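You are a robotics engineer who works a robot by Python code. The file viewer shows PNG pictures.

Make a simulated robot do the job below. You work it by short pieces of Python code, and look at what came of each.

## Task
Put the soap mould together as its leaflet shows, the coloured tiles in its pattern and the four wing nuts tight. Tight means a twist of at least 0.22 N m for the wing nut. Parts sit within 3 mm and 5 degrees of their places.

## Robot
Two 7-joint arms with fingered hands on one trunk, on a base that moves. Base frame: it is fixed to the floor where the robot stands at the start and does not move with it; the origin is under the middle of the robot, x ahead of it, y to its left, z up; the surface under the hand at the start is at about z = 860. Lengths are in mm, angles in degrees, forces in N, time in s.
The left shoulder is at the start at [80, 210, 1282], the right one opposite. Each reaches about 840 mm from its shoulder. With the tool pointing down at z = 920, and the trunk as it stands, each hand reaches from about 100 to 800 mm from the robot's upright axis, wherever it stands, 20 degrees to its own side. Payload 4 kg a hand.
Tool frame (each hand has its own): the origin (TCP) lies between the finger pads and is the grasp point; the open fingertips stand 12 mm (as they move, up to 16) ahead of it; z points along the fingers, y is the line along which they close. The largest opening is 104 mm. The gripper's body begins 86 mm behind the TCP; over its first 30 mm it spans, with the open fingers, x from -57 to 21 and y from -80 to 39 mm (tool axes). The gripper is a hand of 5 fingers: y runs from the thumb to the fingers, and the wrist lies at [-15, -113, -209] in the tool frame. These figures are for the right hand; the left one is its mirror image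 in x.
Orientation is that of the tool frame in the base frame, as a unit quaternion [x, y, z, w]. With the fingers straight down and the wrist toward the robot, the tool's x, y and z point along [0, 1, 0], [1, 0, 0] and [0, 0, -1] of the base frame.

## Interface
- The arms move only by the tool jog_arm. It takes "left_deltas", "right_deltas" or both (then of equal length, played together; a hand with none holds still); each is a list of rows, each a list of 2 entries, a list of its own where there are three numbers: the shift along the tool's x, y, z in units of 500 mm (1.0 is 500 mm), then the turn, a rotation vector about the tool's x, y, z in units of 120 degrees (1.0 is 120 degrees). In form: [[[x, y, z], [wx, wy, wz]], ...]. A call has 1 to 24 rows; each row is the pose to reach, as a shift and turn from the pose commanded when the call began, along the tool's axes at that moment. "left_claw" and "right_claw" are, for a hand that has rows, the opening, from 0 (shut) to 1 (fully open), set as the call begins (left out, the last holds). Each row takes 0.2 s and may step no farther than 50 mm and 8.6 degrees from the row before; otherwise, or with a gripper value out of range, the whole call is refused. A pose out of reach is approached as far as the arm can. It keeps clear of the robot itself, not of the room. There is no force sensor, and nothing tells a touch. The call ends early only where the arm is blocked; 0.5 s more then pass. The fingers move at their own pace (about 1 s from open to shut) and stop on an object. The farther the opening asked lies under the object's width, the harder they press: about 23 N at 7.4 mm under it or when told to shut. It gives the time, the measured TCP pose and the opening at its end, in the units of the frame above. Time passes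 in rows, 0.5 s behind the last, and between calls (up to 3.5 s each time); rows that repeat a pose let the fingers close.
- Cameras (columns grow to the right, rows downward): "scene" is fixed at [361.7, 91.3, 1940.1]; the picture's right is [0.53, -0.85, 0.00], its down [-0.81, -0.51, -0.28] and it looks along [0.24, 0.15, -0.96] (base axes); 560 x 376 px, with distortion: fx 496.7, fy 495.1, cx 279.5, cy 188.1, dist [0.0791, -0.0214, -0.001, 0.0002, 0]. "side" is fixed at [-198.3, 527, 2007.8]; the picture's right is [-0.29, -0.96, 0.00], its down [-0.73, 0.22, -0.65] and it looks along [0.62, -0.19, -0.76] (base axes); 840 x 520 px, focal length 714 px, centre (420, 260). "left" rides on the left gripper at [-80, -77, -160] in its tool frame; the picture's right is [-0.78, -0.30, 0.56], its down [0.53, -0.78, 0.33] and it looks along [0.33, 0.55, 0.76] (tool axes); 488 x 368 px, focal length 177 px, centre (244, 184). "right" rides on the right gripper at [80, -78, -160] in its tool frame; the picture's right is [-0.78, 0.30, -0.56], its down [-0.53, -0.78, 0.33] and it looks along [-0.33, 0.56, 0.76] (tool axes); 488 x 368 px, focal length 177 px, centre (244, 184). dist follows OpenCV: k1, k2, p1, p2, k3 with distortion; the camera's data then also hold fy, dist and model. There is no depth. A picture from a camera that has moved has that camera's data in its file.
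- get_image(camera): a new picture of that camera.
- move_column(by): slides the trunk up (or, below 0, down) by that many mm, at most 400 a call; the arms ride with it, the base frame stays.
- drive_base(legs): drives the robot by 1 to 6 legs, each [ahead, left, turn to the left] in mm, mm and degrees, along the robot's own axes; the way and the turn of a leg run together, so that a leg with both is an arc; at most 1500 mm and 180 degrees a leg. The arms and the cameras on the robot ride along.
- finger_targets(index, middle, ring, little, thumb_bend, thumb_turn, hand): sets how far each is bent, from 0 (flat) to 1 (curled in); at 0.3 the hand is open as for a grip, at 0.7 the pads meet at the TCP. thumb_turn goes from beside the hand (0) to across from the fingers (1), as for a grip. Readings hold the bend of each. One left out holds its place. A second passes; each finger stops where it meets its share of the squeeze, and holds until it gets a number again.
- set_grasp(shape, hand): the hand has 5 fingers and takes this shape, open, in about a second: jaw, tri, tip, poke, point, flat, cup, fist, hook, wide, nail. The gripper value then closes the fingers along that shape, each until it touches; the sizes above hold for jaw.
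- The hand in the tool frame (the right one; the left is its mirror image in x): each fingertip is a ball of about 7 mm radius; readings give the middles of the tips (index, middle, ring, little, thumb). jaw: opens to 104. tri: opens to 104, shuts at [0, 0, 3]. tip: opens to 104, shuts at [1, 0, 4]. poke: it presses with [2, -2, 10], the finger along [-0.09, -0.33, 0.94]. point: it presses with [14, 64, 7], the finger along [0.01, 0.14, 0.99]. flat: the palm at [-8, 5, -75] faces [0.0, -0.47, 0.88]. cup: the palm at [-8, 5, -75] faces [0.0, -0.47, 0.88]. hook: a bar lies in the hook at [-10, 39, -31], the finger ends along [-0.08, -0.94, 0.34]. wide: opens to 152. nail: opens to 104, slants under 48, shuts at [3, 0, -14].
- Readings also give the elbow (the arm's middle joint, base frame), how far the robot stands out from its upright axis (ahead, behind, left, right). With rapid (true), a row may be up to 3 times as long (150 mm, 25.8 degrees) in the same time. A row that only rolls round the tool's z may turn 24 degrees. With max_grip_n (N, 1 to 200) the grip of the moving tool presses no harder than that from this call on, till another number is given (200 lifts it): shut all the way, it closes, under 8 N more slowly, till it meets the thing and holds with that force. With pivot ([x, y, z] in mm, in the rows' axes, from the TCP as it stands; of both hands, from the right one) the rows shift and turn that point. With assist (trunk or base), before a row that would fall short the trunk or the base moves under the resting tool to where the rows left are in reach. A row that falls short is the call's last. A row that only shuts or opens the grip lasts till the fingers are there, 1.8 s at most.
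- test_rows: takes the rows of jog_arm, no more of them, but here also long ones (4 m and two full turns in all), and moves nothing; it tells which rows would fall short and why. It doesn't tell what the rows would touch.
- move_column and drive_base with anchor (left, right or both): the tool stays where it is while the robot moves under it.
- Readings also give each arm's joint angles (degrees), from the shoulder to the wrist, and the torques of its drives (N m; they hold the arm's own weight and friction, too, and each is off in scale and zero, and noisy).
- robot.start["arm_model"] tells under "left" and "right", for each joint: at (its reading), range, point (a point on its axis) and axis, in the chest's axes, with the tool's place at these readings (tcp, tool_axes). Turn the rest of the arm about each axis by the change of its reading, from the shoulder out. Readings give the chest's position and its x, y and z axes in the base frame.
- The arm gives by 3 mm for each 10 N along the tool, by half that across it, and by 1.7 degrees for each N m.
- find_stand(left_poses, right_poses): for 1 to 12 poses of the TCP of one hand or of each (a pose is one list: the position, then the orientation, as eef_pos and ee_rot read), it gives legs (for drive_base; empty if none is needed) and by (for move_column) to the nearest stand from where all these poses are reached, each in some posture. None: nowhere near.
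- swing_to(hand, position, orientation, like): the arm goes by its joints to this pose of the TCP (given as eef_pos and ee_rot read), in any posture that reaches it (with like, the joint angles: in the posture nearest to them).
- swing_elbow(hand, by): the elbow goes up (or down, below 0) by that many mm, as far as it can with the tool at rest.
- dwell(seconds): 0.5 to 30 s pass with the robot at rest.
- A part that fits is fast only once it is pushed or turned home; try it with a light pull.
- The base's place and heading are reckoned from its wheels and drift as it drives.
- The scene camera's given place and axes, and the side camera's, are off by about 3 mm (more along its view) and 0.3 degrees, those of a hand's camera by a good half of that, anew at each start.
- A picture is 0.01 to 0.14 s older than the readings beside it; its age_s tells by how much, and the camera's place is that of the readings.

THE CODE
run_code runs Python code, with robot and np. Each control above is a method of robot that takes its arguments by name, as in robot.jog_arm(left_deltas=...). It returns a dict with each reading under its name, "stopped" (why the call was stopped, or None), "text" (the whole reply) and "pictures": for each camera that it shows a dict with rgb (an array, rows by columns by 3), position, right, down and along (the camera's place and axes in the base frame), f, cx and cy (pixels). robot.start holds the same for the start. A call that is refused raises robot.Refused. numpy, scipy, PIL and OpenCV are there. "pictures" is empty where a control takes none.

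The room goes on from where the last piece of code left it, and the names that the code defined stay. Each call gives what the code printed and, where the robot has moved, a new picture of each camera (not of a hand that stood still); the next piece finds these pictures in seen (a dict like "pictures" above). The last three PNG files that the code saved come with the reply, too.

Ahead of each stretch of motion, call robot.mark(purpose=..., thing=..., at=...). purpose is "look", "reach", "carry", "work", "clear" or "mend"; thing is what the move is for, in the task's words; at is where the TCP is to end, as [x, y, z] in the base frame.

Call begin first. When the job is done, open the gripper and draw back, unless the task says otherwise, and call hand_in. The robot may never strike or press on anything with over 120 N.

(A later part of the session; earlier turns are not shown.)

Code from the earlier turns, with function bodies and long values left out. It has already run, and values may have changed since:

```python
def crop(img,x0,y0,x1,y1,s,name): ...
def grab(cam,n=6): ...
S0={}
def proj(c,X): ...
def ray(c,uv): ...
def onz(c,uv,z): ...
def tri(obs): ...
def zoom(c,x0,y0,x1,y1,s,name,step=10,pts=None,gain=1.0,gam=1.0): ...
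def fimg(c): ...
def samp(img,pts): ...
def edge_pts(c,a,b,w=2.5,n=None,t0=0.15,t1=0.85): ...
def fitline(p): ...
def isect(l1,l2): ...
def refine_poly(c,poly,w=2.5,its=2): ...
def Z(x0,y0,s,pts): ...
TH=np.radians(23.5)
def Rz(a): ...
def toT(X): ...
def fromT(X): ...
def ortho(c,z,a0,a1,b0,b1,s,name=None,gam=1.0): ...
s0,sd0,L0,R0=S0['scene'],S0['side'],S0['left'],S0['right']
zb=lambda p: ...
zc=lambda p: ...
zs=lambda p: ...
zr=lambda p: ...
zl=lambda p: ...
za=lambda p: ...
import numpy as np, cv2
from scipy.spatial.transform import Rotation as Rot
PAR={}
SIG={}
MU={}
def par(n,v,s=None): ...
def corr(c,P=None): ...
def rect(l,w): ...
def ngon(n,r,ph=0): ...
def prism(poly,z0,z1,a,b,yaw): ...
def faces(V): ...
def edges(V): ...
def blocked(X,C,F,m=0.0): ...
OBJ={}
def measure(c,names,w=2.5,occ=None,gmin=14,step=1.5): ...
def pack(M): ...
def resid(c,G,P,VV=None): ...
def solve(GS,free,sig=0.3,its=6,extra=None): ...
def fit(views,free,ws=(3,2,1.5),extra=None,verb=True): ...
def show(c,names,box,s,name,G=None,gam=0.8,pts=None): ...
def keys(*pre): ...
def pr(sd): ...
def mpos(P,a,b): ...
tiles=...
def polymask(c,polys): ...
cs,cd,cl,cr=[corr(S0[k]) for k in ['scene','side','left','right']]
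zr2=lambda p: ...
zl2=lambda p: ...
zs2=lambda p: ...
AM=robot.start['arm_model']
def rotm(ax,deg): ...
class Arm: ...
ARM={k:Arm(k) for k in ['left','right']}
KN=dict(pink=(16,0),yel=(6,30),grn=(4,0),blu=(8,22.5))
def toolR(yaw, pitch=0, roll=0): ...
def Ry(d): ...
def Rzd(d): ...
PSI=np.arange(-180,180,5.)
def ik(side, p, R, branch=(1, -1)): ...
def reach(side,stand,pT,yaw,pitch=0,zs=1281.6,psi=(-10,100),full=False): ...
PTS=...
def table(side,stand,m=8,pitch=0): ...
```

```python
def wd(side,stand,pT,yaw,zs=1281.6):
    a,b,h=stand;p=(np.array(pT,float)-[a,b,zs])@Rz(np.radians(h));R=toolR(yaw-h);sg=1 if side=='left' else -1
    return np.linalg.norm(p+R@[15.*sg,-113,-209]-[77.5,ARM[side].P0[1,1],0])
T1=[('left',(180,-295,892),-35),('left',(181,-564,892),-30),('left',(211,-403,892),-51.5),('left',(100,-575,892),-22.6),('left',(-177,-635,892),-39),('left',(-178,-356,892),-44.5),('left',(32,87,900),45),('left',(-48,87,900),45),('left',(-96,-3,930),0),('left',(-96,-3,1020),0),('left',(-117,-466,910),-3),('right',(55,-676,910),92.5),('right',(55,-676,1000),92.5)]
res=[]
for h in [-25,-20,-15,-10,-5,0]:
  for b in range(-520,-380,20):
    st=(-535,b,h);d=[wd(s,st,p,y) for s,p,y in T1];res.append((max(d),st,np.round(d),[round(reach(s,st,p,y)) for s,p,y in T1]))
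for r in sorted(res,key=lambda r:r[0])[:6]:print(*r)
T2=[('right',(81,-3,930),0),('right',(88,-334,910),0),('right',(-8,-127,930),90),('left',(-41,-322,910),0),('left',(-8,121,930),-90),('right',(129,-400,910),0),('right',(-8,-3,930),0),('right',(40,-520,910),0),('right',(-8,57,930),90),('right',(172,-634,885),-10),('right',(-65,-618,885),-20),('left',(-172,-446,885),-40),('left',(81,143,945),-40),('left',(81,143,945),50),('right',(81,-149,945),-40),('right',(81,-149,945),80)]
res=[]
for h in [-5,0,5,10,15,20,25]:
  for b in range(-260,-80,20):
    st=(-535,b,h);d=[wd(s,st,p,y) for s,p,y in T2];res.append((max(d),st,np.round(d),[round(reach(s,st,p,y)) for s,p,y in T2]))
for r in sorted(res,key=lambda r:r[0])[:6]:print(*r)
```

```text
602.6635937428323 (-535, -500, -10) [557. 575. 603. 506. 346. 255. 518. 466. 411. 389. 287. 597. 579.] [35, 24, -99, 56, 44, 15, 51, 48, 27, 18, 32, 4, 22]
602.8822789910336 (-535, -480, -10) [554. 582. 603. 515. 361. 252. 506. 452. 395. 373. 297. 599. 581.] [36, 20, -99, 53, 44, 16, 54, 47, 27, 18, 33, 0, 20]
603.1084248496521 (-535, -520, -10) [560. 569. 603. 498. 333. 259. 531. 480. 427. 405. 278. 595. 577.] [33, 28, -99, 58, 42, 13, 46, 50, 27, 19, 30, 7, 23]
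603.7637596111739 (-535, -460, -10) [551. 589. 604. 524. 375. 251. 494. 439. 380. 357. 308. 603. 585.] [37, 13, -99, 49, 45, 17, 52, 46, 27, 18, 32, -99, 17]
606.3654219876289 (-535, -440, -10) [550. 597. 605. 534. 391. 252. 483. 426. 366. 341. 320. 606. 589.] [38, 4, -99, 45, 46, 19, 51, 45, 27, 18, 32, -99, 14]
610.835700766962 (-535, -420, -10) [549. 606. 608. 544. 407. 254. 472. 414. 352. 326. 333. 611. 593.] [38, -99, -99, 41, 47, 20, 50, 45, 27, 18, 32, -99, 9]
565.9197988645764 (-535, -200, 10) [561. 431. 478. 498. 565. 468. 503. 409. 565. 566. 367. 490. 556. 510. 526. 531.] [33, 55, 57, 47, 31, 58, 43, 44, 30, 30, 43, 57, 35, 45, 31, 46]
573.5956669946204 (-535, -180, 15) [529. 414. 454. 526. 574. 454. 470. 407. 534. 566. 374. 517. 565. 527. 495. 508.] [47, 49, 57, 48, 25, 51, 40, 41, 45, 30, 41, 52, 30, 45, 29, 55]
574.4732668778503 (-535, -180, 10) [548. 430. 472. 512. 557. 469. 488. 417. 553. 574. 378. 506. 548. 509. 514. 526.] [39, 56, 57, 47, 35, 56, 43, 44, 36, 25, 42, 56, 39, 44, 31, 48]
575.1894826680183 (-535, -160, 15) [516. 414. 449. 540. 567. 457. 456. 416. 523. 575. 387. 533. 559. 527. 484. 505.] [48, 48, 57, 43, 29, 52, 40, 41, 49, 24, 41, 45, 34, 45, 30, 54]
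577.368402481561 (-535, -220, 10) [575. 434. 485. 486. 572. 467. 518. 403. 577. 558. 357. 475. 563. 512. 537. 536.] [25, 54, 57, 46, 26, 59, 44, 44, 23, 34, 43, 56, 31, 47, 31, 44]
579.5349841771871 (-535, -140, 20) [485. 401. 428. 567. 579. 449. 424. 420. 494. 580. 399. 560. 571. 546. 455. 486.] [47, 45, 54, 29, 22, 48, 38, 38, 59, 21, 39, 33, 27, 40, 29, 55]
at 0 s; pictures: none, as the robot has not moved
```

```python
lib2=r'''
from scipy.spatial.transform import Slerp
ST={'r':robot.start}
def upd(r):
    if 'left_eef_pos' in r: ST['r']=r
    return r
def pose(side,r=None):
    r=r or ST['r'];return np.array(r[side+'_eef_pos'],float),Rot.from_quat(r[side+'_ee_rot']).as_matrix()
def TP(a,b,z,yaw,pitch=0,roll=0): return fromT([a,b,z]),toolR(yaw+np.degrees(TH),pitch,roll)
def inT(p,R):
    RT=Rz(TH).T@R;yaw=np.degrees(np.arctan2(RT[1,1],RT[0,1]));return np.r_[toT(p),yaw,np.degrees(RT[0,2]),np.degrees(RT[1,2])]
def ang(R1,R2): return np.degrees(np.linalg.norm(Rot.from_matrix(R1.T@R2).as_rotvec()))
def plan(start,wps,v=45,w=7.8,rad=40,v0=14,v1=8,acc=14):
    pts=[start]+list(wps);D=[]
    for (p0,R0),(p1,R1) in zip(pts[:-1],pts[1:]):
        n=int(max(np.linalg.norm(p1-p0)/1.0,ang(R0,R1)*v/w,1))+1
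        t=np.arange(n)/n;rv=Rot.from_matrix(R0.T@R1).as_rotvec()
        q=(Rot.from_matrix(R0)*Rot.from_rotvec(t[:,None]*rv)).as_quat()
        D.append(np.c_[p0+t[:,None]*(p1-p0),q])
    D.append(np.r_[pts[-1][0],Rot.from_matrix(pts[-1][1]).as_quat()][None]);D=np.vstack(D)
    for i in range(1,len(D)):
        if D[i,3:]@D[i-1,3:]<0: D[i,3:]*=-1
    N=len(D);E=D.copy()
    for i in range(N):
        k=int(min(rad,i,N-1-i));E[i]=D[i-k:i+k+1].mean(0)
    RR=Rot.from_quat(E[:,3:]);ds=np.maximum(np.linalg.norm(np.diff(E[:,:3],axis=0),axis=1),np.degrees((RR[:-1].inv()*RR[1:]).magnitude())*v/w)
    s=np.r_[0,np.cumsum(ds+1e-9)];L=s[-1]
    n=1
    while True:
        st=np.minimum(v,np.minimum(v0+acc*np.arange(n),v1+acc*np.arange(n)[::-1]))
        if st.sum()>=L: break
        n+=1
    ss=np.cumsum(st)*L/st.sum();out=[]
    for x in ss:
        e=np.array([np.interp(x,s,E[:,k]) for k in range(7)]);out.append((e[:3],Rot.from_quat(e[3:]).as_matrix()))
    return out
def torows(start,ps):
    p0,R0=start
    return [[list(map(float,R0.T@(p-p0)/500)),list(map(float,np.degrees(Rot.from_matrix(R0.T@R).as_rotvec())/120))] for p,R in ps]
def status(side):
    r=ST['r'];print('t=%.1f'%r['time'],side,'T',np.round(inT(*pose(side)),2),'w',r[side+'_grip_width'],'q',r[side+'_joint angles'],'elbowT',np.round(toT(r[side+'_elbow'])),'stopped',r['stopped'])
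def play(side,start,ps,claw=None,**kw):
    i=0;nch=int(np.ceil(len(ps)/24));sz=int(np.ceil(len(ps)/nch))
    while i<len(ps):
        ch=ps[i:i+sz];a={side+'_deltas':torows(start,ch)}
        if claw is not None and i==0: a[side+'_claw']=float(claw)
        r=upd(robot.jog_arm(**a,**kw));start=ch[-1];i+=sz
        if r['stopped']: print('STOPPED',r['stopped']);break
    AIM[side]=start
    return r
AIM={}
def go(side,wps,open_mm=None,test=False,base='meas',kw={},**pk):
    start=pose(side) if base=='meas' else AIM[side]
    ps=plan(start,wps,**pk)
    if test:
        k=np.unique(np.linspace(0,len(ps)-1,min(24,len(ps))).round().astype(int))
        r=robot.test_rows(**{side+'_deltas':torows(start,[ps[i] for i in k])});print(len(ps),'rows:',r['text']);return r
    r=play(side,start,ps,None if open_mm is None else open_mm/104,**kw);status(side);return r
VID=[0]
def snap(cam,n=3):
    c,r=grab(cam,n);c['name']=cam;VID[0]+=1;c['vid']='v%d'%VID[0]
    if cam in('left','right'): c['tool']=pose(cam);c['tips']=np.array(ST['r'][cam+'_fingertips'])
    return c
'''
exec(lib2)
T1=[('left',(180,-295,892),-35),('left',(181,-564,892),-30),('left',(211,-403,892),-51.5),('left',(100,-575,892),-22.6),('left',(-177,-635,892),-39),('left',(-178,-356,892),-44.5),('left',(-178,-356,990),-44.5),('left',(-38,-454,892),-39),('left',(-38,-454,892),-129),('left',(32,87,900),45),('left',(-48,87,900),45),('left',(-96,-3,930),0),('left',(-96,-3,1020),0),('left',(-117,-466,910),-3),('left',(-117,-466,1020),-3)]
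for h in [-23.5,-18]:
  for b in [-500,-470,-440]:
    st=(-545,b,h);print(st,np.round([wd(s,st,p,y) for s,p,y in T1]),[round(reach(s,st,p,y)) for s,p,y in T1])
park=(np.array([400,-360,1140.]),toolR(45))
go('right',[park],test=True)
```

```text
(-545, -500, -23.5) [534. 537. 574. 467. 310. 242. 181. 330. 473. 518. 471. 421. 400. 252. 200.] [45, 44, 25, 60, 37, -8, -1, 39, 41, 43, 39, 21, 12, 24, 13]
(-545, -470, -23.5) [528. 546. 573. 479. 331. 234. 171. 334. 476. 498. 448. 397. 374. 266. 217.] [48, 40, 26, 61, 40, 1, 3, 40, 43, 47, 43, 22, 11, 27, 17]
(-545, -440, -23.5) [523. 557. 573. 493. 354. 231. 166. 341. 481. 479. 427. 373. 348. 283. 237.] [49, 34, 26, 60, 41, 7, 7, 44, 45, 50, 45, 22, 11, 28, 21]
(-545, -500, -18) [545. 556. 588. 486. 327. 248. 189. 345. 489. 519. 469. 417. 395. 269. 220.] [40, 35, 14, 62, 40, 5, 2, 42, 41, 51, 47, 24, 15, 28, 18]
(-545, -470, -18) [540. 565. 588. 499. 348. 242. 182. 350. 493. 500. 448. 393. 370. 283. 238.] [42, 30, 15, 58, 42, 11, 10, 45, 42, 53, 47, 23, 14, 30, 21]
(-545, -440, -18) [537. 577. 589. 513. 371. 241. 179. 358. 499. 481. 427. 370. 345. 300. 258.] [44, 23, 13, 53, 43, 13, 9, 48, 43, 51, 45, 23, 13, 30, 25]
11 rows: every row is in reach
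right fingertips at the last pose, as now bent (base frame): [[436.0, -316.0, 1138.0], [449.0, -327.0, 1137.0], [461.0, -339.0, 1141.0], [470.0, -351.0, 1160.0], [357.0, -403.0, 1138.0]]
at 0 s; pictures: scene, side
```

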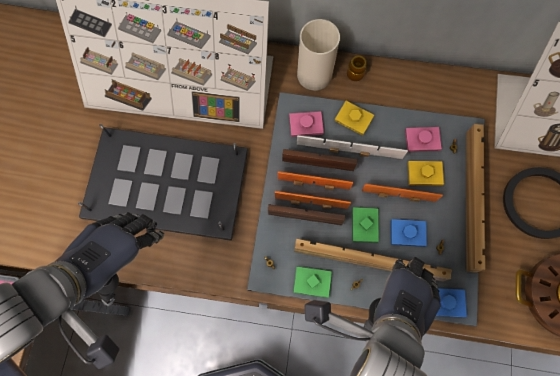

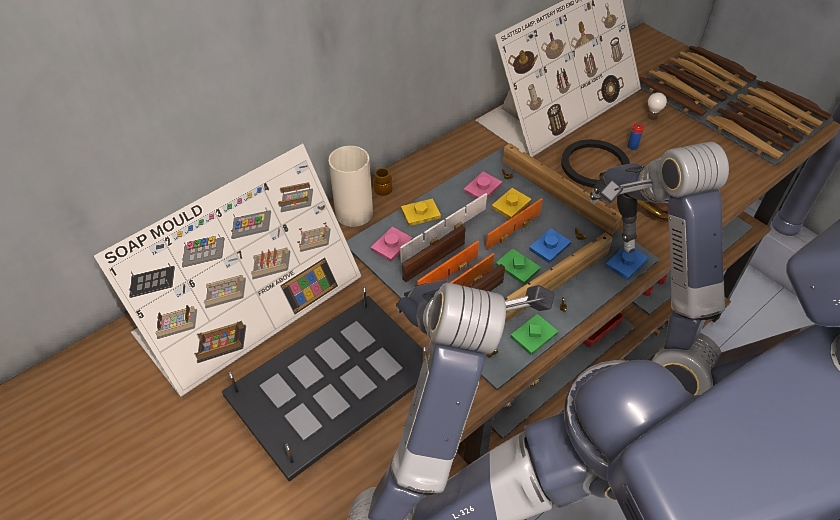

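```python
park=(np.array([380,-420,1140.]),toolR(45))
robot.mark(purpose='clear',thing='right hand away from the parts',at=list(park[0]))
go('right',[park]);print(pose('right')[0],ang(pose('right')[1],park[1]))
pre=TP(-178,-356,990,-44.5)
robot.mark(purpose='reach',thing='green tile',at=list(fromT([-178,-356,892])))
r=upd(robot.set_grasp(shape='tri',hand='left'));print(r['text'])
print(reach('left',(-657.2,-241.8,-23.5),(-178,-356,990),-44.5,full=True))
```

```text
t=3.2 right T [-477.69 -778.4  1140.4    21.22   -0.24    0.25] w 103.7 q [5.8, 110.8, 95.6, 92.9, -86.7, -112.4, -137.8] elbowT [-414. -587. 1388.] stopped None
[ 378.6 -420.5 1140.4] 0.44576274349357325
time: 4.2
left_eef_pos: [326.3, 329.8, 1182.7]
left_ee_rot: [0.707, 0.708, -0.002, 0.001]
left_grip_width: 102.3
left_shape: tri
left_bend: [0.31, 0.3, 0.94, 0.92, 0.3, 0.97]
left_fingertips: [[-7.9, 57.8, 2.8], [9.0, 58.7, 3.5], [25.3, -6.6, -53.4], [36.0, -9.0, -55.3], [-0.4, -58.8, 2.4]]
left_joint angles: [-97.0, -66.3, 145.0, 129.8, 80.6, -115.3, 25.4]
left_joint torques: [-0.16, -9.14, 2.62, -1.73, -0.4, 0.77, -0.08]
left_elbow: [100.8, 478.0, 1149.7]
right_eef_pos: [378.7, -420.4, 1140.4]
right_ee_rot: [0.385, 0.923, 0.0, -0.003]
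right_grip_width: 103.7
right_shape: jaw
right_bend: [0.3, 0.3, 0.3, 0.3, 0.3, 0.97]
right_fingertips: [[5.8, 58.2, 2.9], [-11.1, 59.2, 4.5], [-27.7, 59.2, 0.7], [-43.0, 56.7, -19.0], [-0.5, -58.2, 2.1]]
right_joint angles: [5.7, 110.8, 95.6, 93.0, -86.7, -112.4, -137.8]
right_joint torques: [-0.37, 9.29, -5.35, -2.13, 0.63, -0.73, -0.05]
right_elbow: [360.1, -219.3, 1387.7]
trunk travel left (down, up): [-657.0, 183.0]
robot x, y, heading: [4.6, -0.8, 0.4]
stands out: [461.0, 270.0, 549.0, 563.0]
chest position: [2.9, 0.7, 1281.7]
chest axes: [[1.0, 0.0, -0.002], [0.0, 1.0, -0.0003], [0.002, 0.0003, 1.0]]
(np.float64(40.13984922899934), np.float64(60.0), array([ 43.42,  57.31, -84.31, 106.86,  37.26, -73.73,  37.56]), array([ 246.44,  395.23, -163.4 ]))
at 4 s; pictures: scene, right, side
```

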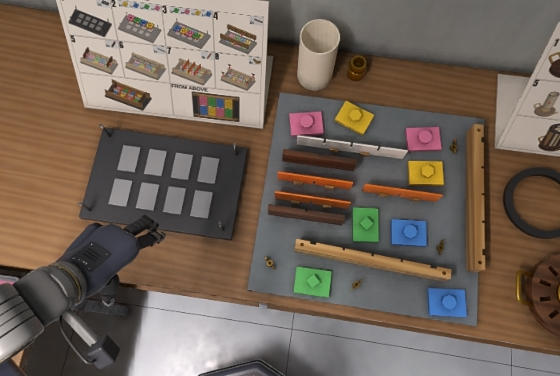

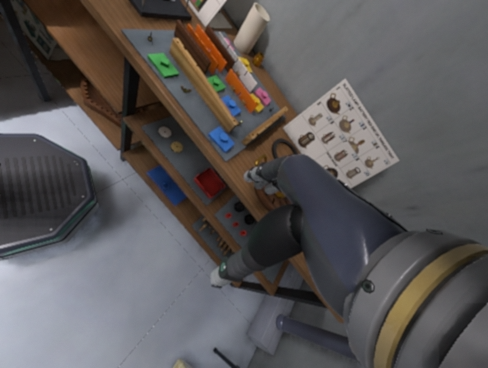

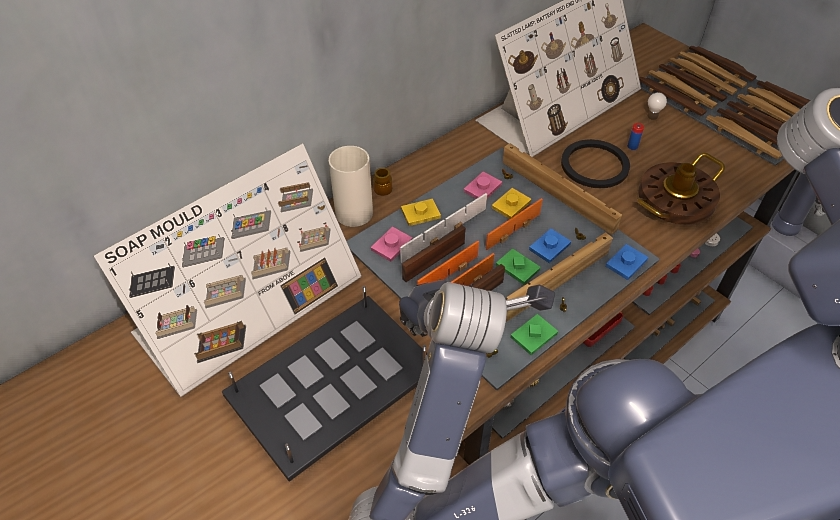

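```python
R1=snap('right',4);s1=snap('scene',6);sd1=snap('side',6)
def quat(R): return list(map(float,Rot.from_matrix(R).as_quat()))
pre=TP(-178,-356,975,-44.5)
m,psi,q,E=reach('left',(-657.2,-241.8,-23.5),(-178,-356,975),-44.5,psi=(40,50),full=True);print(m,psi,q)
r=upd(robot.swing_to(hand='left',position=list(map(float,pre[0])),orientation=quat(pre[1]),like=list(map(float,q))));status('left');print(r['text'])
```

```text
39.03334985525943 50.0 [ 43.02  48.02 -79.73 105.92  31.41 -75.97  30.66]
t=11.7 left T [-177.63 -355.14  974.6   -44.78   -0.34   -0.06] w 102.3 q [42.6, 45.4, -77.7, 106.9, 30.1, -78.0, 28.8] elbowT [-309.    8. 1069.] stopped None
time: 11.7
left_eef_pos: [485.0, 87.3, 974.6]
left_ee_rot: [0.825, 0.564, -0.003, 0.0]
left_grip_width: 102.3
left_shape: tri
left_bend: [0.31, 0.3, 0.95, 0.96, 0.3, 0.97]
left_fingertips: [[-7.9, 57.8, 2.8], [9.0, 58.7, 3.5], [24.7, -6.6, -55.5], [35.6, -8.5, -61.7], [0.0, -60.4, 1.2]]
left_joint angles: [42.6, 45.4, -77.7, 106.9, 30.1, -78.0, 28.8]
left_joint torques: [-0.35, 8.24, 4.11, 3.64, -0.33, 0.66, 0.01]
left_elbow: [219.3, 368.1, 1069.1]
right_eef_pos: [379.2, -420.2, 1140.0]
right_ee_rot: [0.385, 0.923, 0.0, -0.003]
right_grip_width: 103.7
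right_shape: jaw
right_bend: [0.3, 0.3, 0.3, 0.3, 0.3, 0.97]
right_fingertips: [[5.8, 58.2, 2.9], [-11.1, 59.2, 4.5], [-27.7, 59.2, 0.7], [-43.0, 56.7, -19.0], [-0.5, -58.2, 2.1]]
right_joint angles: [5.8, 110.8, 95.5, 93.1, -86.8, -112.5, -138.1]
right_joint torques: [-0.47, 9.23, -5.46, -2.09, 0.65, -0.72, -0.06]
right_elbow: [360.0, -221.8, 1391.6]
trunk travel left (down, up): [-657.0, 183.0]
robot x, y, heading: [4.6, -0.8, 0.4]
stands out: [563.0, 270.0, 441.0, 564.0]
chest position: [4.3, -0.1, 1283.2]
chest axes: [[1.0, 0.0, -0.0025], [0.0, 1.0, 0.0003], [0.0025, -0.0003, 1.0]]
at 12 s; pictures: scene, left, side
```

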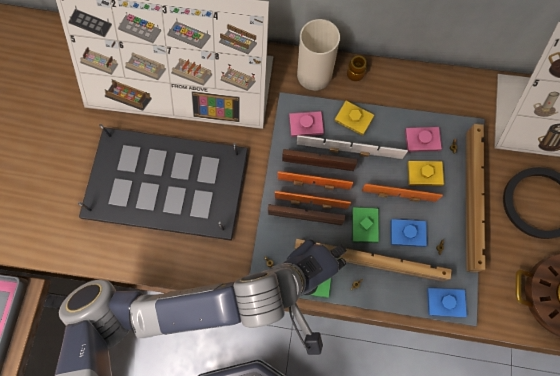

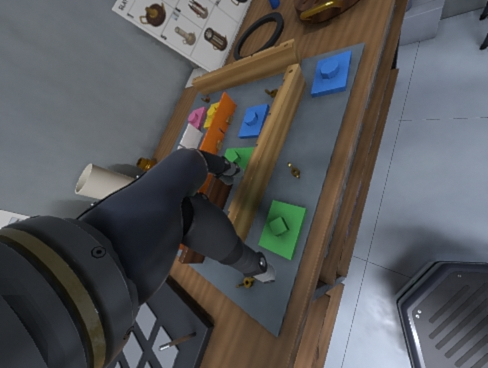

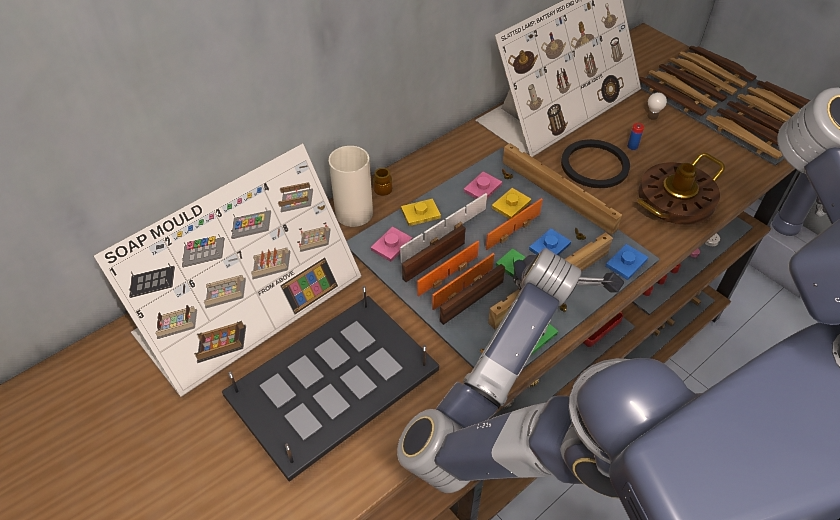

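```python
L1=snap('left',5);s2=snap('scene',8);sd2=snap('side',8)
LM=[[(0,220),(75,215),(160,158),(180,145),(215,148),(243,163),(240,184),(222,195),(215,205),(248,245),(276,260),(278,284),(250,282),(215,265),(183,250),(165,282),(140,308),(112,368),(0,368)]]
RM=[[(487-x,y) for x,y in LM[0]]]
polymask(L1,LM);polymask(R1,RM)
polymask(s2,[[(55,376),(55,300),(90,276),(240,272),(275,262),(300,236),(350,248),(335,300),(330,360),(290,360),(280,330),(150,340),(115,376)]])
polymask(sd2,[[(393,445),(415,405),(440,385),(465,378),(490,335),(518,280),(530,250),(565,248),(585,268),(625,268),(625,296),(570,300),(545,335),(510,400),(570,385),(620,355),(840,330),(840,520),(420,520)]])
s1['mask']=s0['mask'].copy();s1['mask'][:,250:]=False;sd1['mask']=sd0['mask'].copy();sd1['mask'][:,570:]=False
def addview(c,st=0.5,sw=0.08):
    for i in range(3): par(c['vid']+'.t%d'%i,0,st);par(c['vid']+'.w%d'%i,0,sw)
L0['vid']='L0';R0['vid']='R0'
for c in [L0,R0,L1,R1]: addview(c)
PAR['m.L']=332;PAR['m.W']=213
for n in ['wA','wB']: OBJ[n]['chroma']=False;OBJ[n]['gmin']=10
PAR['wall.l']=320;PAR['wA.b']=-467;PAR['wB.a']=53
MAIN=[n for n in OBJ if not n.startswith('stud') and not n.endswith('k')]
VIEWS=[(c,MAIN) for c in [s1,sd1,s2,sd2,L0,R0,L1,R1]]
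free=[k for k in PAR if not k.startswith(('knob','stud'))]
sd_,GS=fit(VIEWS,free,ws=(3,2,1.5));pr(sd_)
show(L1,MAIN,(150,30,400,368),4,'a.png',GS[6][1]);show(sd2,MAIN,(210,275,450,490),6,'b.png',GS[3][1]);show(s1,MAIN,(240,80,500,335),5,'c.png',GS[0][1])
```

```text
median px 0.067 n 7509 [('scene', 1372), ('side', 1199), ('scene', 1254), ('side', 1220), ('left', 808), ('right', 658), ('left', 549), ('right', 449)]
scene.t0=0.89(1.23)  scene.w0=-0.19(0.07)  scene.t1=2.59(1.43)  scene.w1=-0.05(0.05)  scene.t2=-1.66(1.48)  scene.w2=-0.02(0.07)  side.t0=1.06(1.53)  side.w0=0.05(0.04)  side.t1=-0.98(1.34)  side.w1=0.09(0.06)  side.t2=0.39(1.63)  side.w2=0.09(0.06)  left.t0=1.62(1.00)  left.w0=0.11(0.07)  left.t1=2.29(0.93)  left.w1=-0.11(0.07)  left.t2=-0.47(1.35)  left.w2=-0.03(0.08)  right.t0=0.25(1.02)  right.w0=-0.02(0.07)  right.t1=-2.88(0.96)  right.w1=-0.10(0.07)  right.t2=-0.72(1.32)  right.w2=0.06(0.08)  z.mat=870.33(1.45)  m.a=-7.07(1.15)  m.b=-2.29(1.03)  m.yaw=-0.03(0.08)  m.pa=79.93(0.08)  m.pb=59.98(0.06)  m.padl=59.95(0.09)  m.padw=39.59(0.07)  m.padz=884.59(1.44)  m.z=874.33(1.71)  m.L=338.20(0.87)  m.W=222.04(1.16)  mat.a=18.73(1.00)  mat.b=-459.36(0.93)  mat.yaw=0.01(0.08)  mat.l=470.42(0.51)  mat.w=478.41(0.55)  tile.l=73.72(0.13)  tile.w=53.64(0.12)  tile.h=10.12(0.18)  pink1.a=180.50(1.10)  pink1.b=-294.21(1.06)  pink1.yaw=-77.35(0.34)  yel1.a=211.44(1.09)  yel1.b=-402.49(1.07)  yel1.yaw=68.53(0.32)  pink2.a=181.34(1.08)  pink2.b=-563.49(1.04)  pink2.yaw=-79.73(0.33)  yel2.a=100.38(1.04)  yel2.b=-574.36(0.97)  yel2.yaw=-82.55(0.30)  grn1.a=-37.86(0.97)  grn1.b=-453.67(0.88)  grn1.yaw=6.11(0.28)  blu1.a=-41.42(0.97)  blu1.b=-547.29(0.88)  blu1.yaw=-84.83(0.26)  grn2.a=-177.41(0.95)  grn2.b=-355.22(0.84)  grn2.yaw=-89.44(0.24)  blu2.a=-176.58(0.96)  blu2.b=-635.13(0.83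)  blu2.yaw=-84.10(0.21)  or.l=163.19(0.26)  or.t=3.43(0.17)  or.h=47.68(0.29)  wh.l=242.81(0.37)  wh.h=48.35(0.34)  end.l=162.92(0.24)  end.t=11.65(0.21)  end.h=48.74(0.33)  wall.l=318.96(0.36)  wall.t=19.07(0.17)  wall.h=49.53(0.23)  or1.a=40.56(1.01)  or1.b=-330.35(0.95)  or1.yaw=90.00(0.13)  or2.a=-4.21(0.99)  or2.b=-330.24(0.93)  or2.yaw=89.93(0.13)  or3.a=40.28(1.00)  or3.b=-520.13(0.93)  or3.yaw=89.97(0.12)  wh.a=129.84(1.04)  wh.b=-400.06(1.00)  wh.yaw=89.91(0.11)  e1.a=88.65(1.03)  e1.b=-333.75(0.98)  e1.yaw=89.94(0.14)  e2.a=-40.12(0.98)  e2.b=-321.66(0.91)  e2.yaw=90.07(0.12)  wA.a=-116.83(0.95)  wA.b=-467.56(0.84)  wA.yaw=87.17(0.09)  wB.a=54.30(1.05)  wB.b=-676.32(0.94)  wB.yaw=2.65(0.10)  L0.t0=-0.09(0.43)  L0.w0=0.02(0.06)  L0.t1=0.32(0.42)  L0.w1=0.05(0.06)  L0.t2=0.20(0.41)  L0.w2=0.02(0.06)  R0.t0=-0.01(0.46)  R0.w0=0.02(0.06)  R0.t1=-0.50(0.46)  R0.w1=0.03(0.06)  R0.t2=-0.05(0.46)  R0.w2=0.03(0.06)  v4.t0=0.23(0.43)  v4.w0=-0.00(0.06)  v4.t1=-0.12(0.42)  v4.w1=-0.07(0.06)  v4.t2=-0.22(0.41)  v4.w2=-0.02(0.06)  v1.t0=0.03(0.47)  v1.w0=-0.02(0.06)  v1.t1=0.25(0.47)  v1.w1=-0.05(0.06)  v1.t2=0.02(0.46)  v1.w2=-0.02(0.06)
at 12 s; pictures: a.png, b.png, c.png
```

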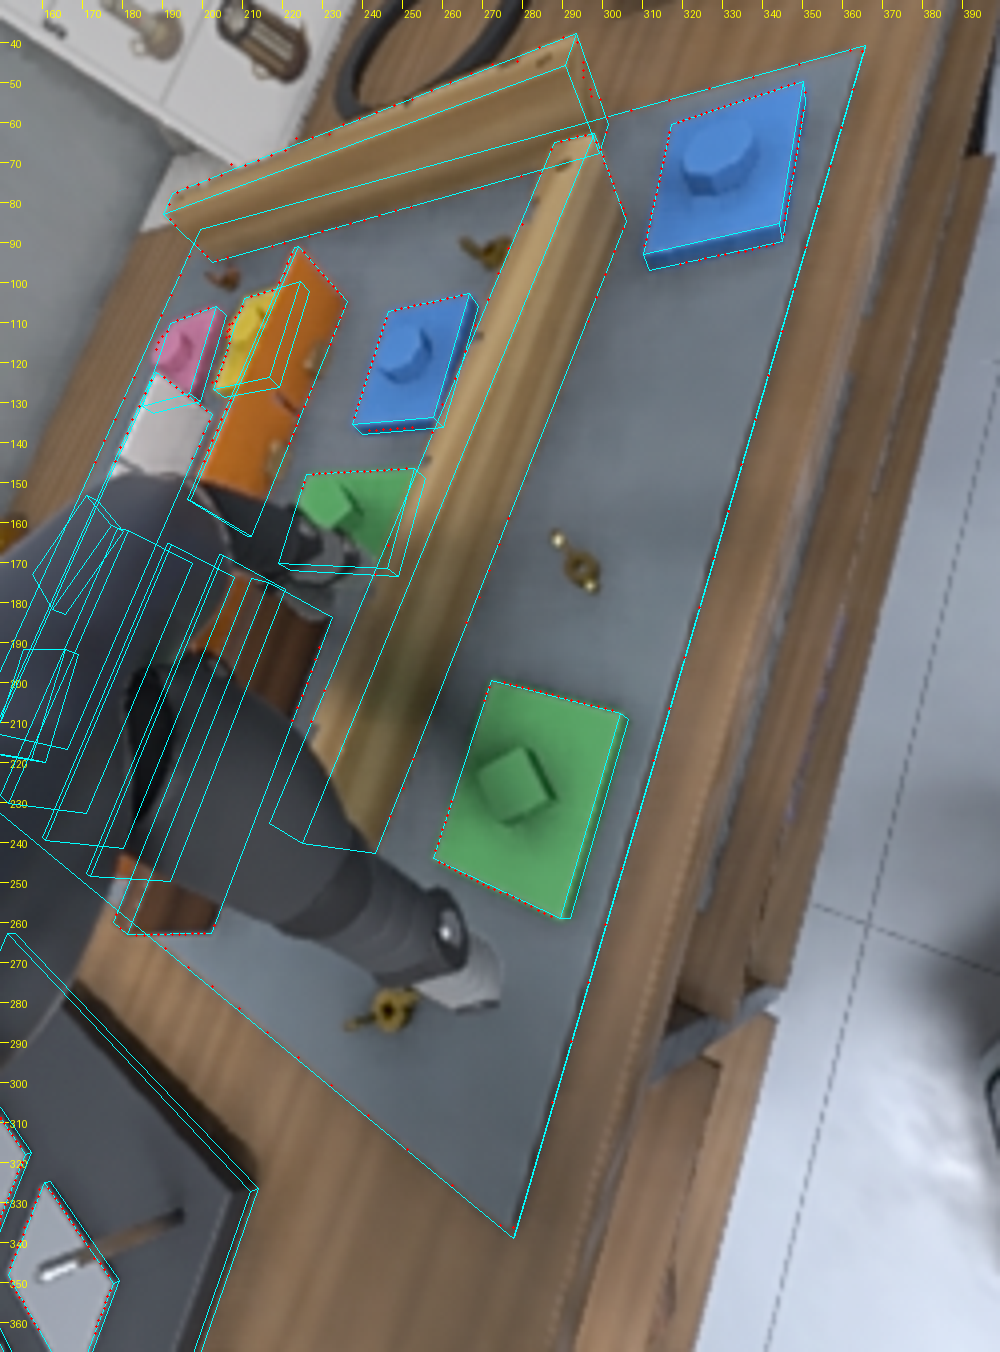

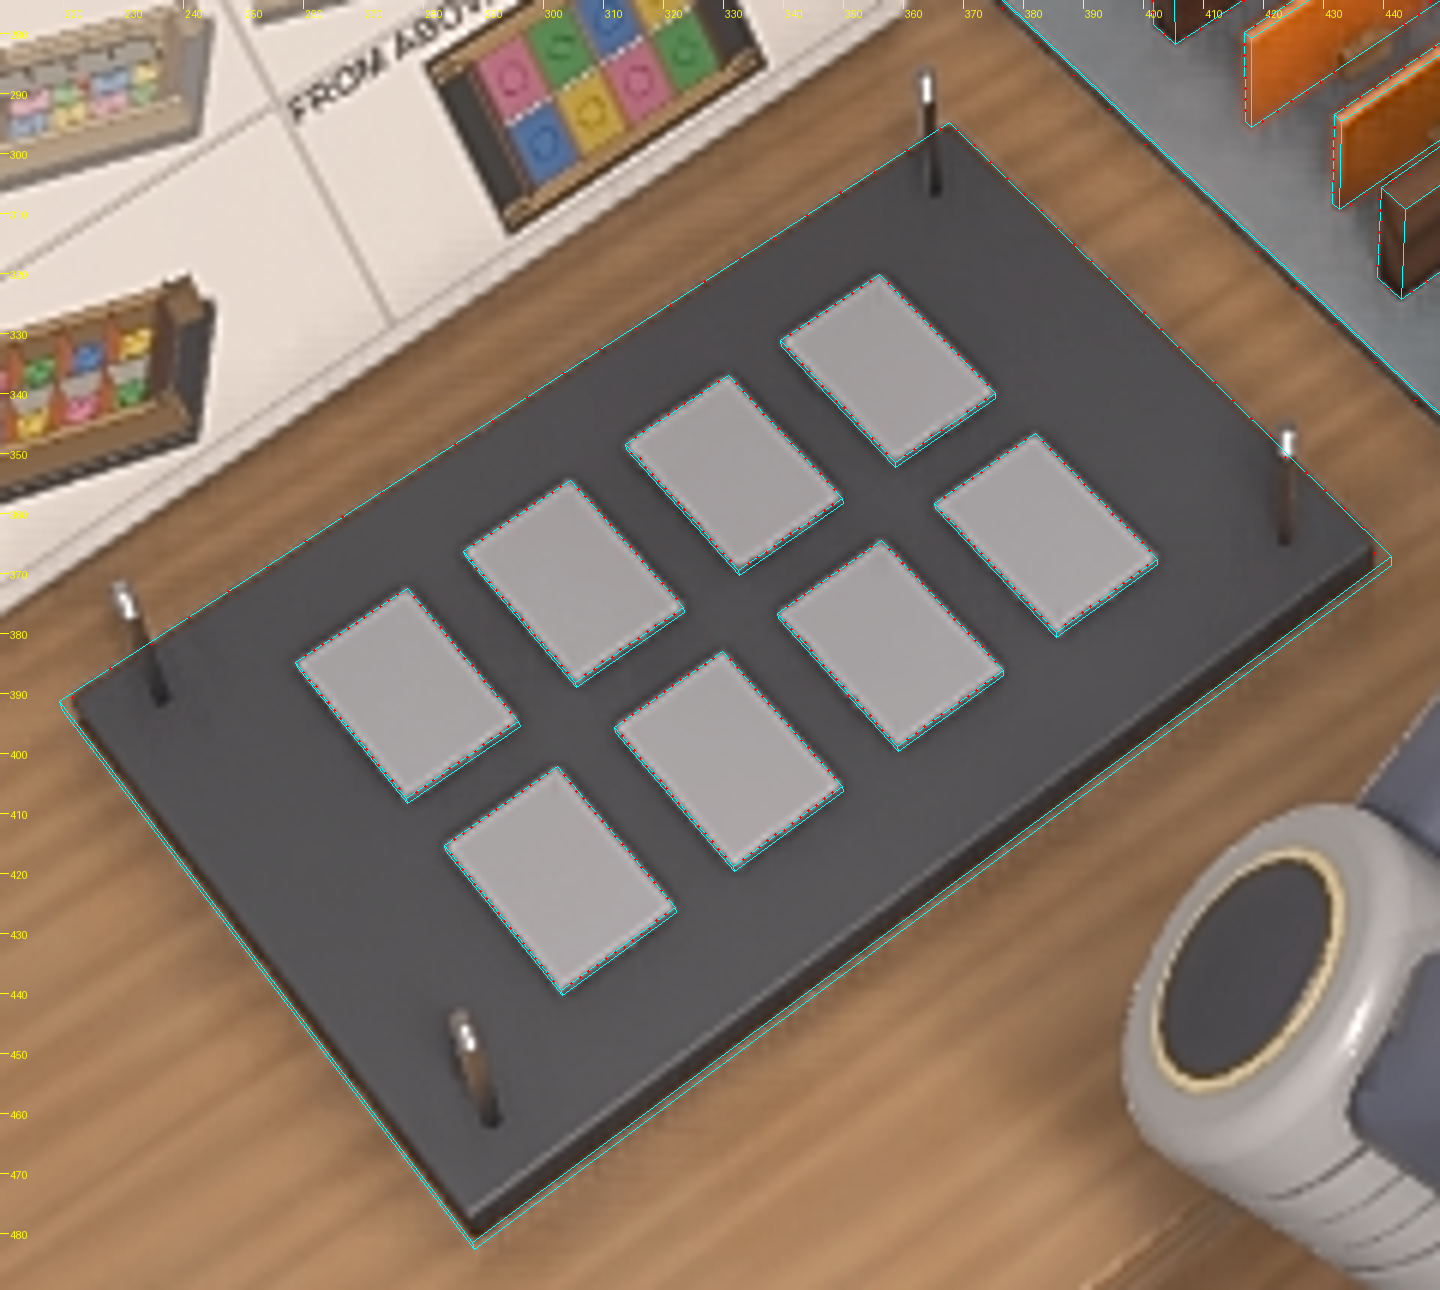

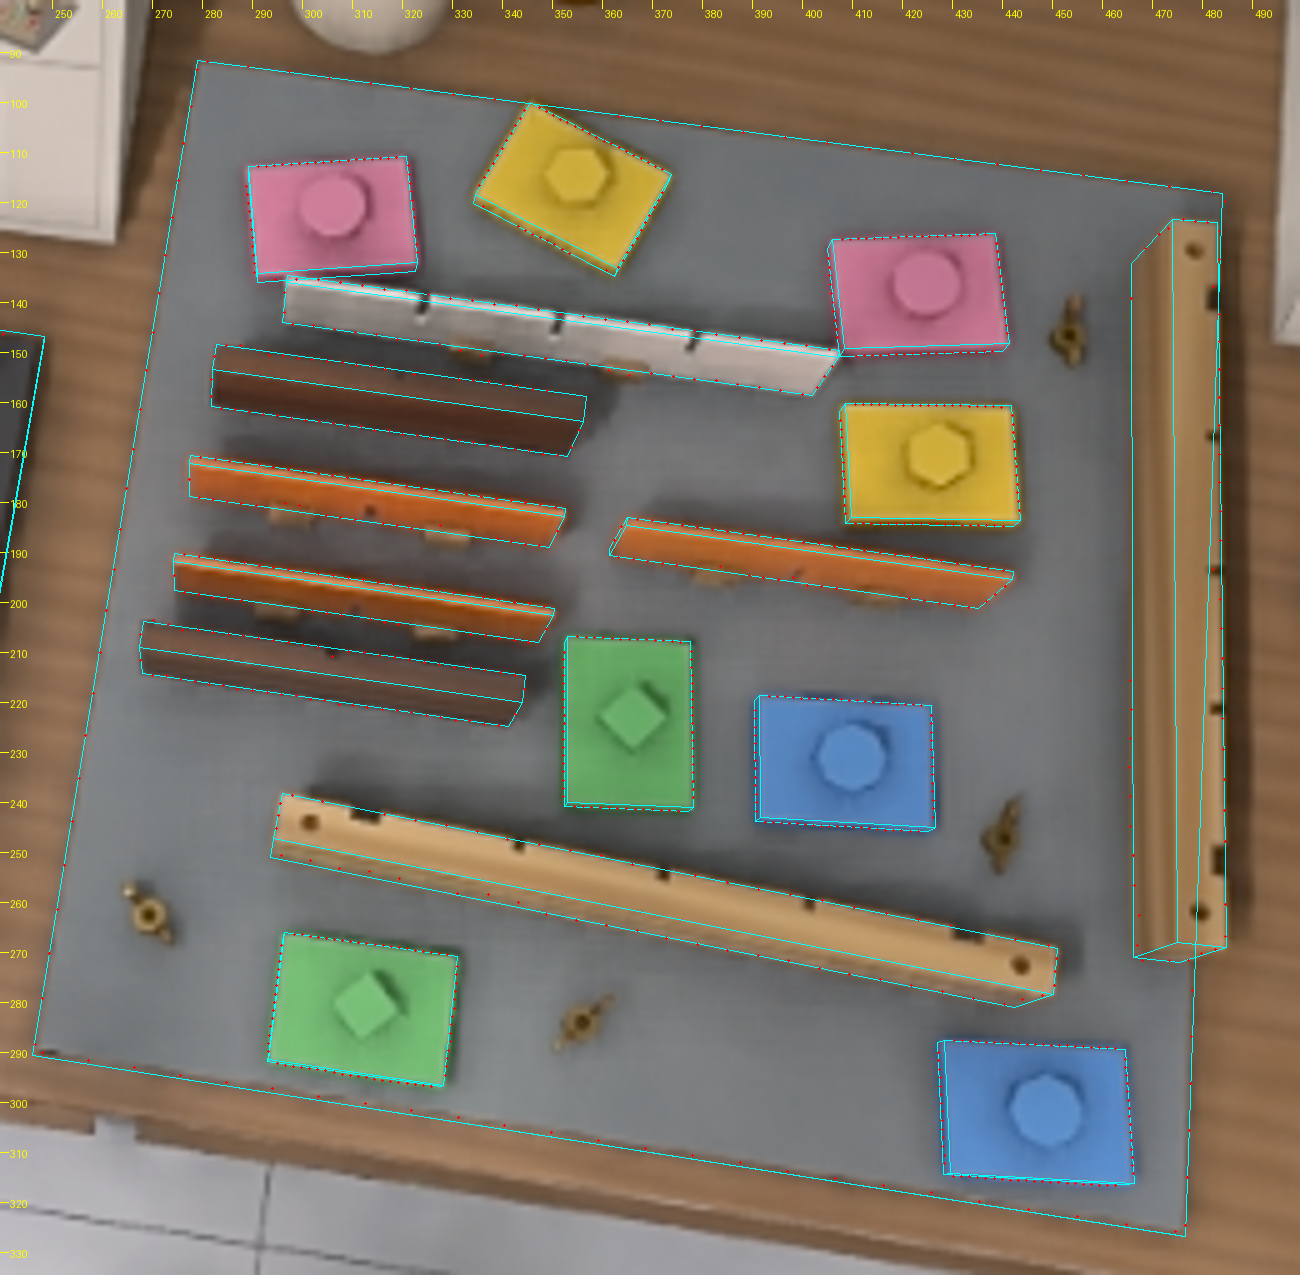

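```python
def handpts(c,tool,pts): return proj(corr(c),tool[0]+np.array(pts)@tool[1].T)
tl=(np.array([326.3,329.8,1182.7]),Rot.from_quat([0.707,0.708,-0.002,0.001]).as_matrix())
tips=ST['r']['left_fingertips']
zoom(s1,70,200,180,300,10,'a.png',gam=0.55,pts=handpts(s1,tl,tips));zoom(sd1,385,265,455,345,12,'b.png',gam=0.55,pts=handpts(sd1,tl,tips))
zoom(s2,275,225,360,310,12,'c.png',gam=0.55,pts=handpts(s2,pose('left'),tips))
r=robot.test_rows(left_deltas=[[[0,0,0.1],[0,0,0]]]);print(r)
```

```text
{'stopped': None, 'text': 'every row is in reach\nleft fingertips at the last pose, as now bent (base frame): [[536.0, 58.0, 922.0], [543.0, 74.0, 921.0], [487.0, 112.0, 980.0], [490.0, 123.0, 987.0], [429.0, 108.0, 923.0]]', 'every row is in reach': '', 'left fingertips at the last pose, as now bent (base frame)': [[536.0, 58.0, 922.0], [543.0, 74.0, 921.0], [487.0, 112.0, 980.0], [490.0, 123.0, 987.0], [429.0, 108.0, 923.0]], 'pictures': {}}
at 12 s; pictures: scene, side, a.png, b.png, c.png
```

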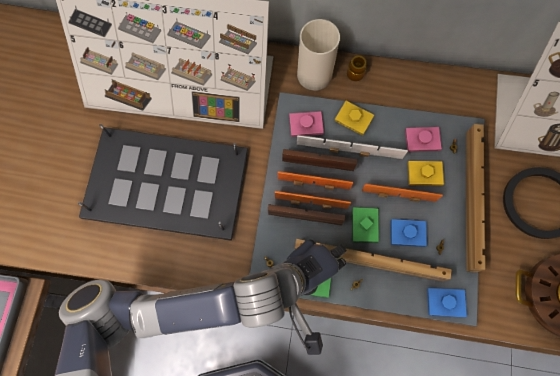

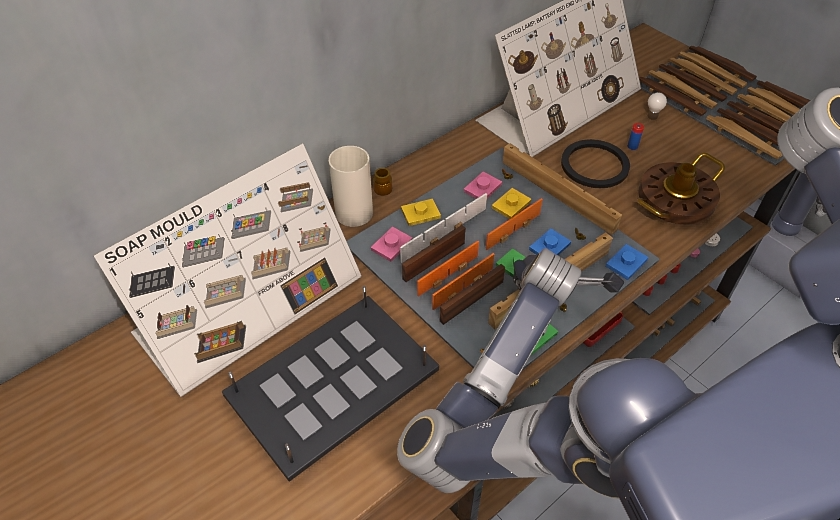

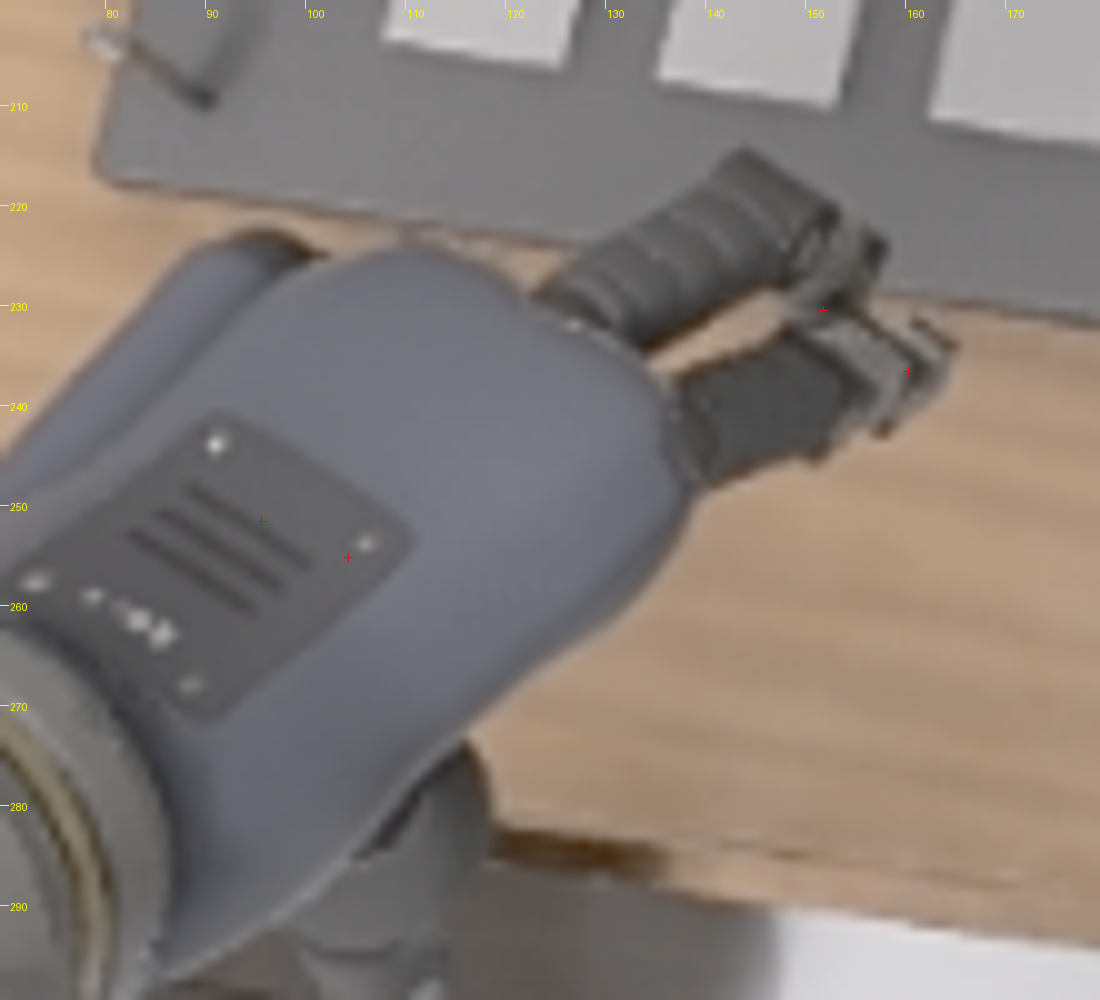

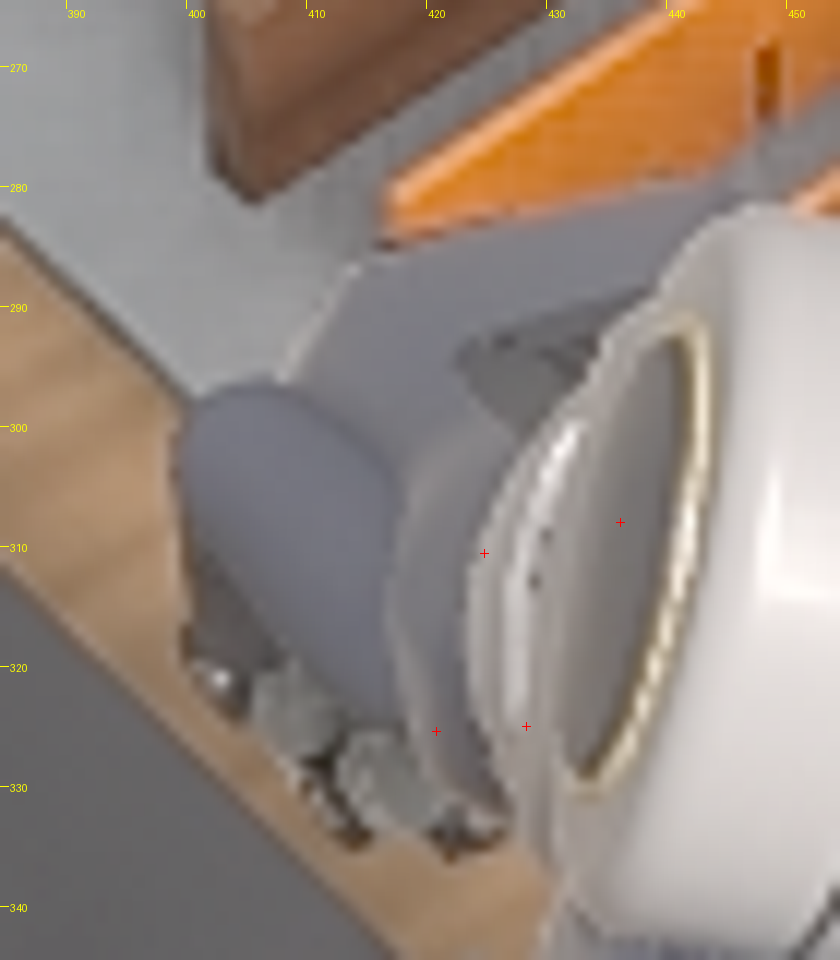

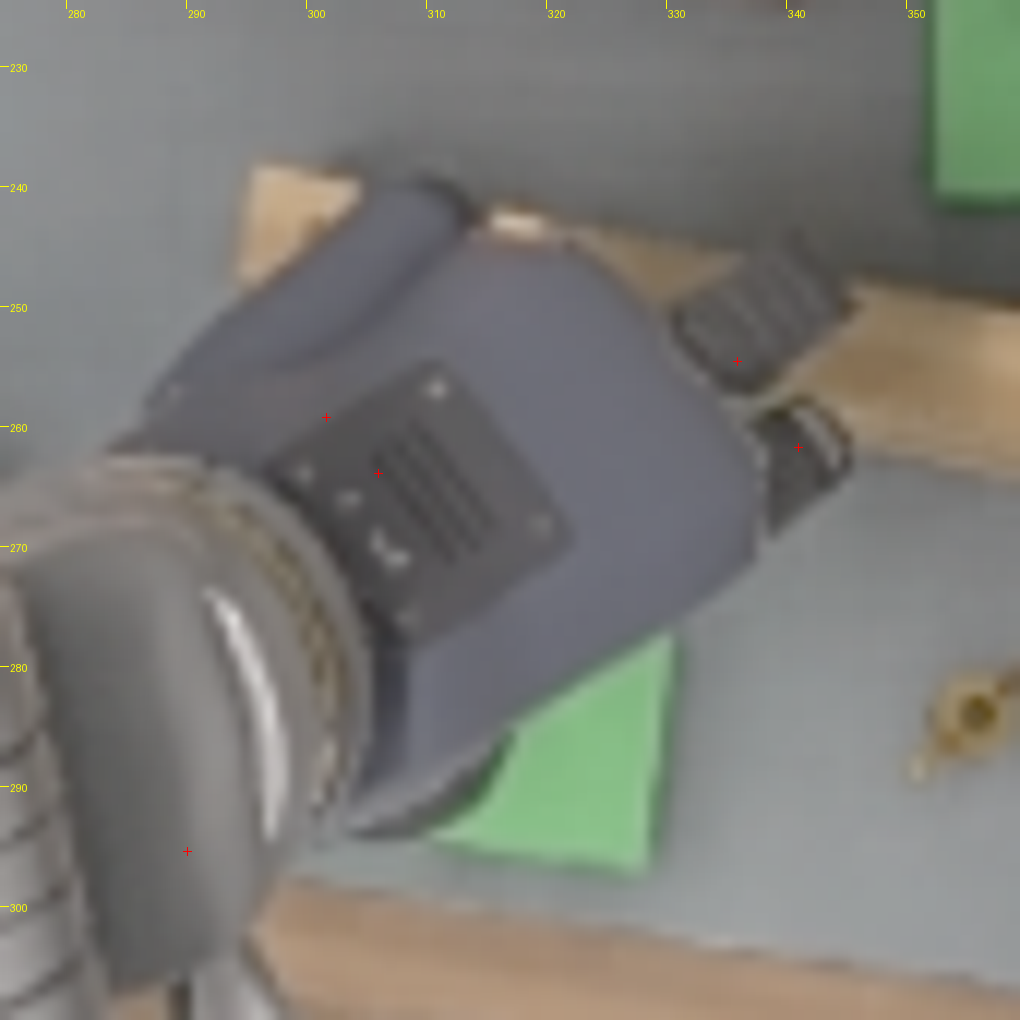

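```python
def ontoolx(c,tool,uv,x):
    cc=corr(c);d=tool[1].T@ray(cc,uv);p=tool[1].T@(cc['position']-tool[0]);return p+d*(x-p[0])/d[0]
for uv,xs in [((402.8,321),(48,56)),((400,323),(48,56)),((413,334.5),(42,48)),((422.5,335.5),(28,36))]:
    print(uv,[ontoolx(sd1,tl,uv,x) for x in xs])
print(ontoolx(L1,pose('left'),(261,262),-9),ontoolx(L1,pose('left'),(226,164),-16))
zoom(L1,150,130,300,300,7,'a.png',gam=0.5,pts=handpts(L1,pose('left'),tips))
```

```text
(402.8, 321) [array([ 48.  ,  36.69, -16.49]), array([ 56.  ,   5.74, -61.09])]
(400, 323) [array([48.  , 53.11, 10.3 ]), array([ 56.  ,  21.25, -35.77])]
(413, 334.5) [array([ 42.  ,   7.35, -21.74]), array([ 48.  , -13.78, -53.65])]
(422.5, 335.5) [array([ 28.  ,   8.94, -11.07]), array([ 36.  , -16.92, -50.53])]
[ -9.   -54.18 -21.1 ] [-16.    41.79 -37.97]
at 12 s; pictures: a.png
```

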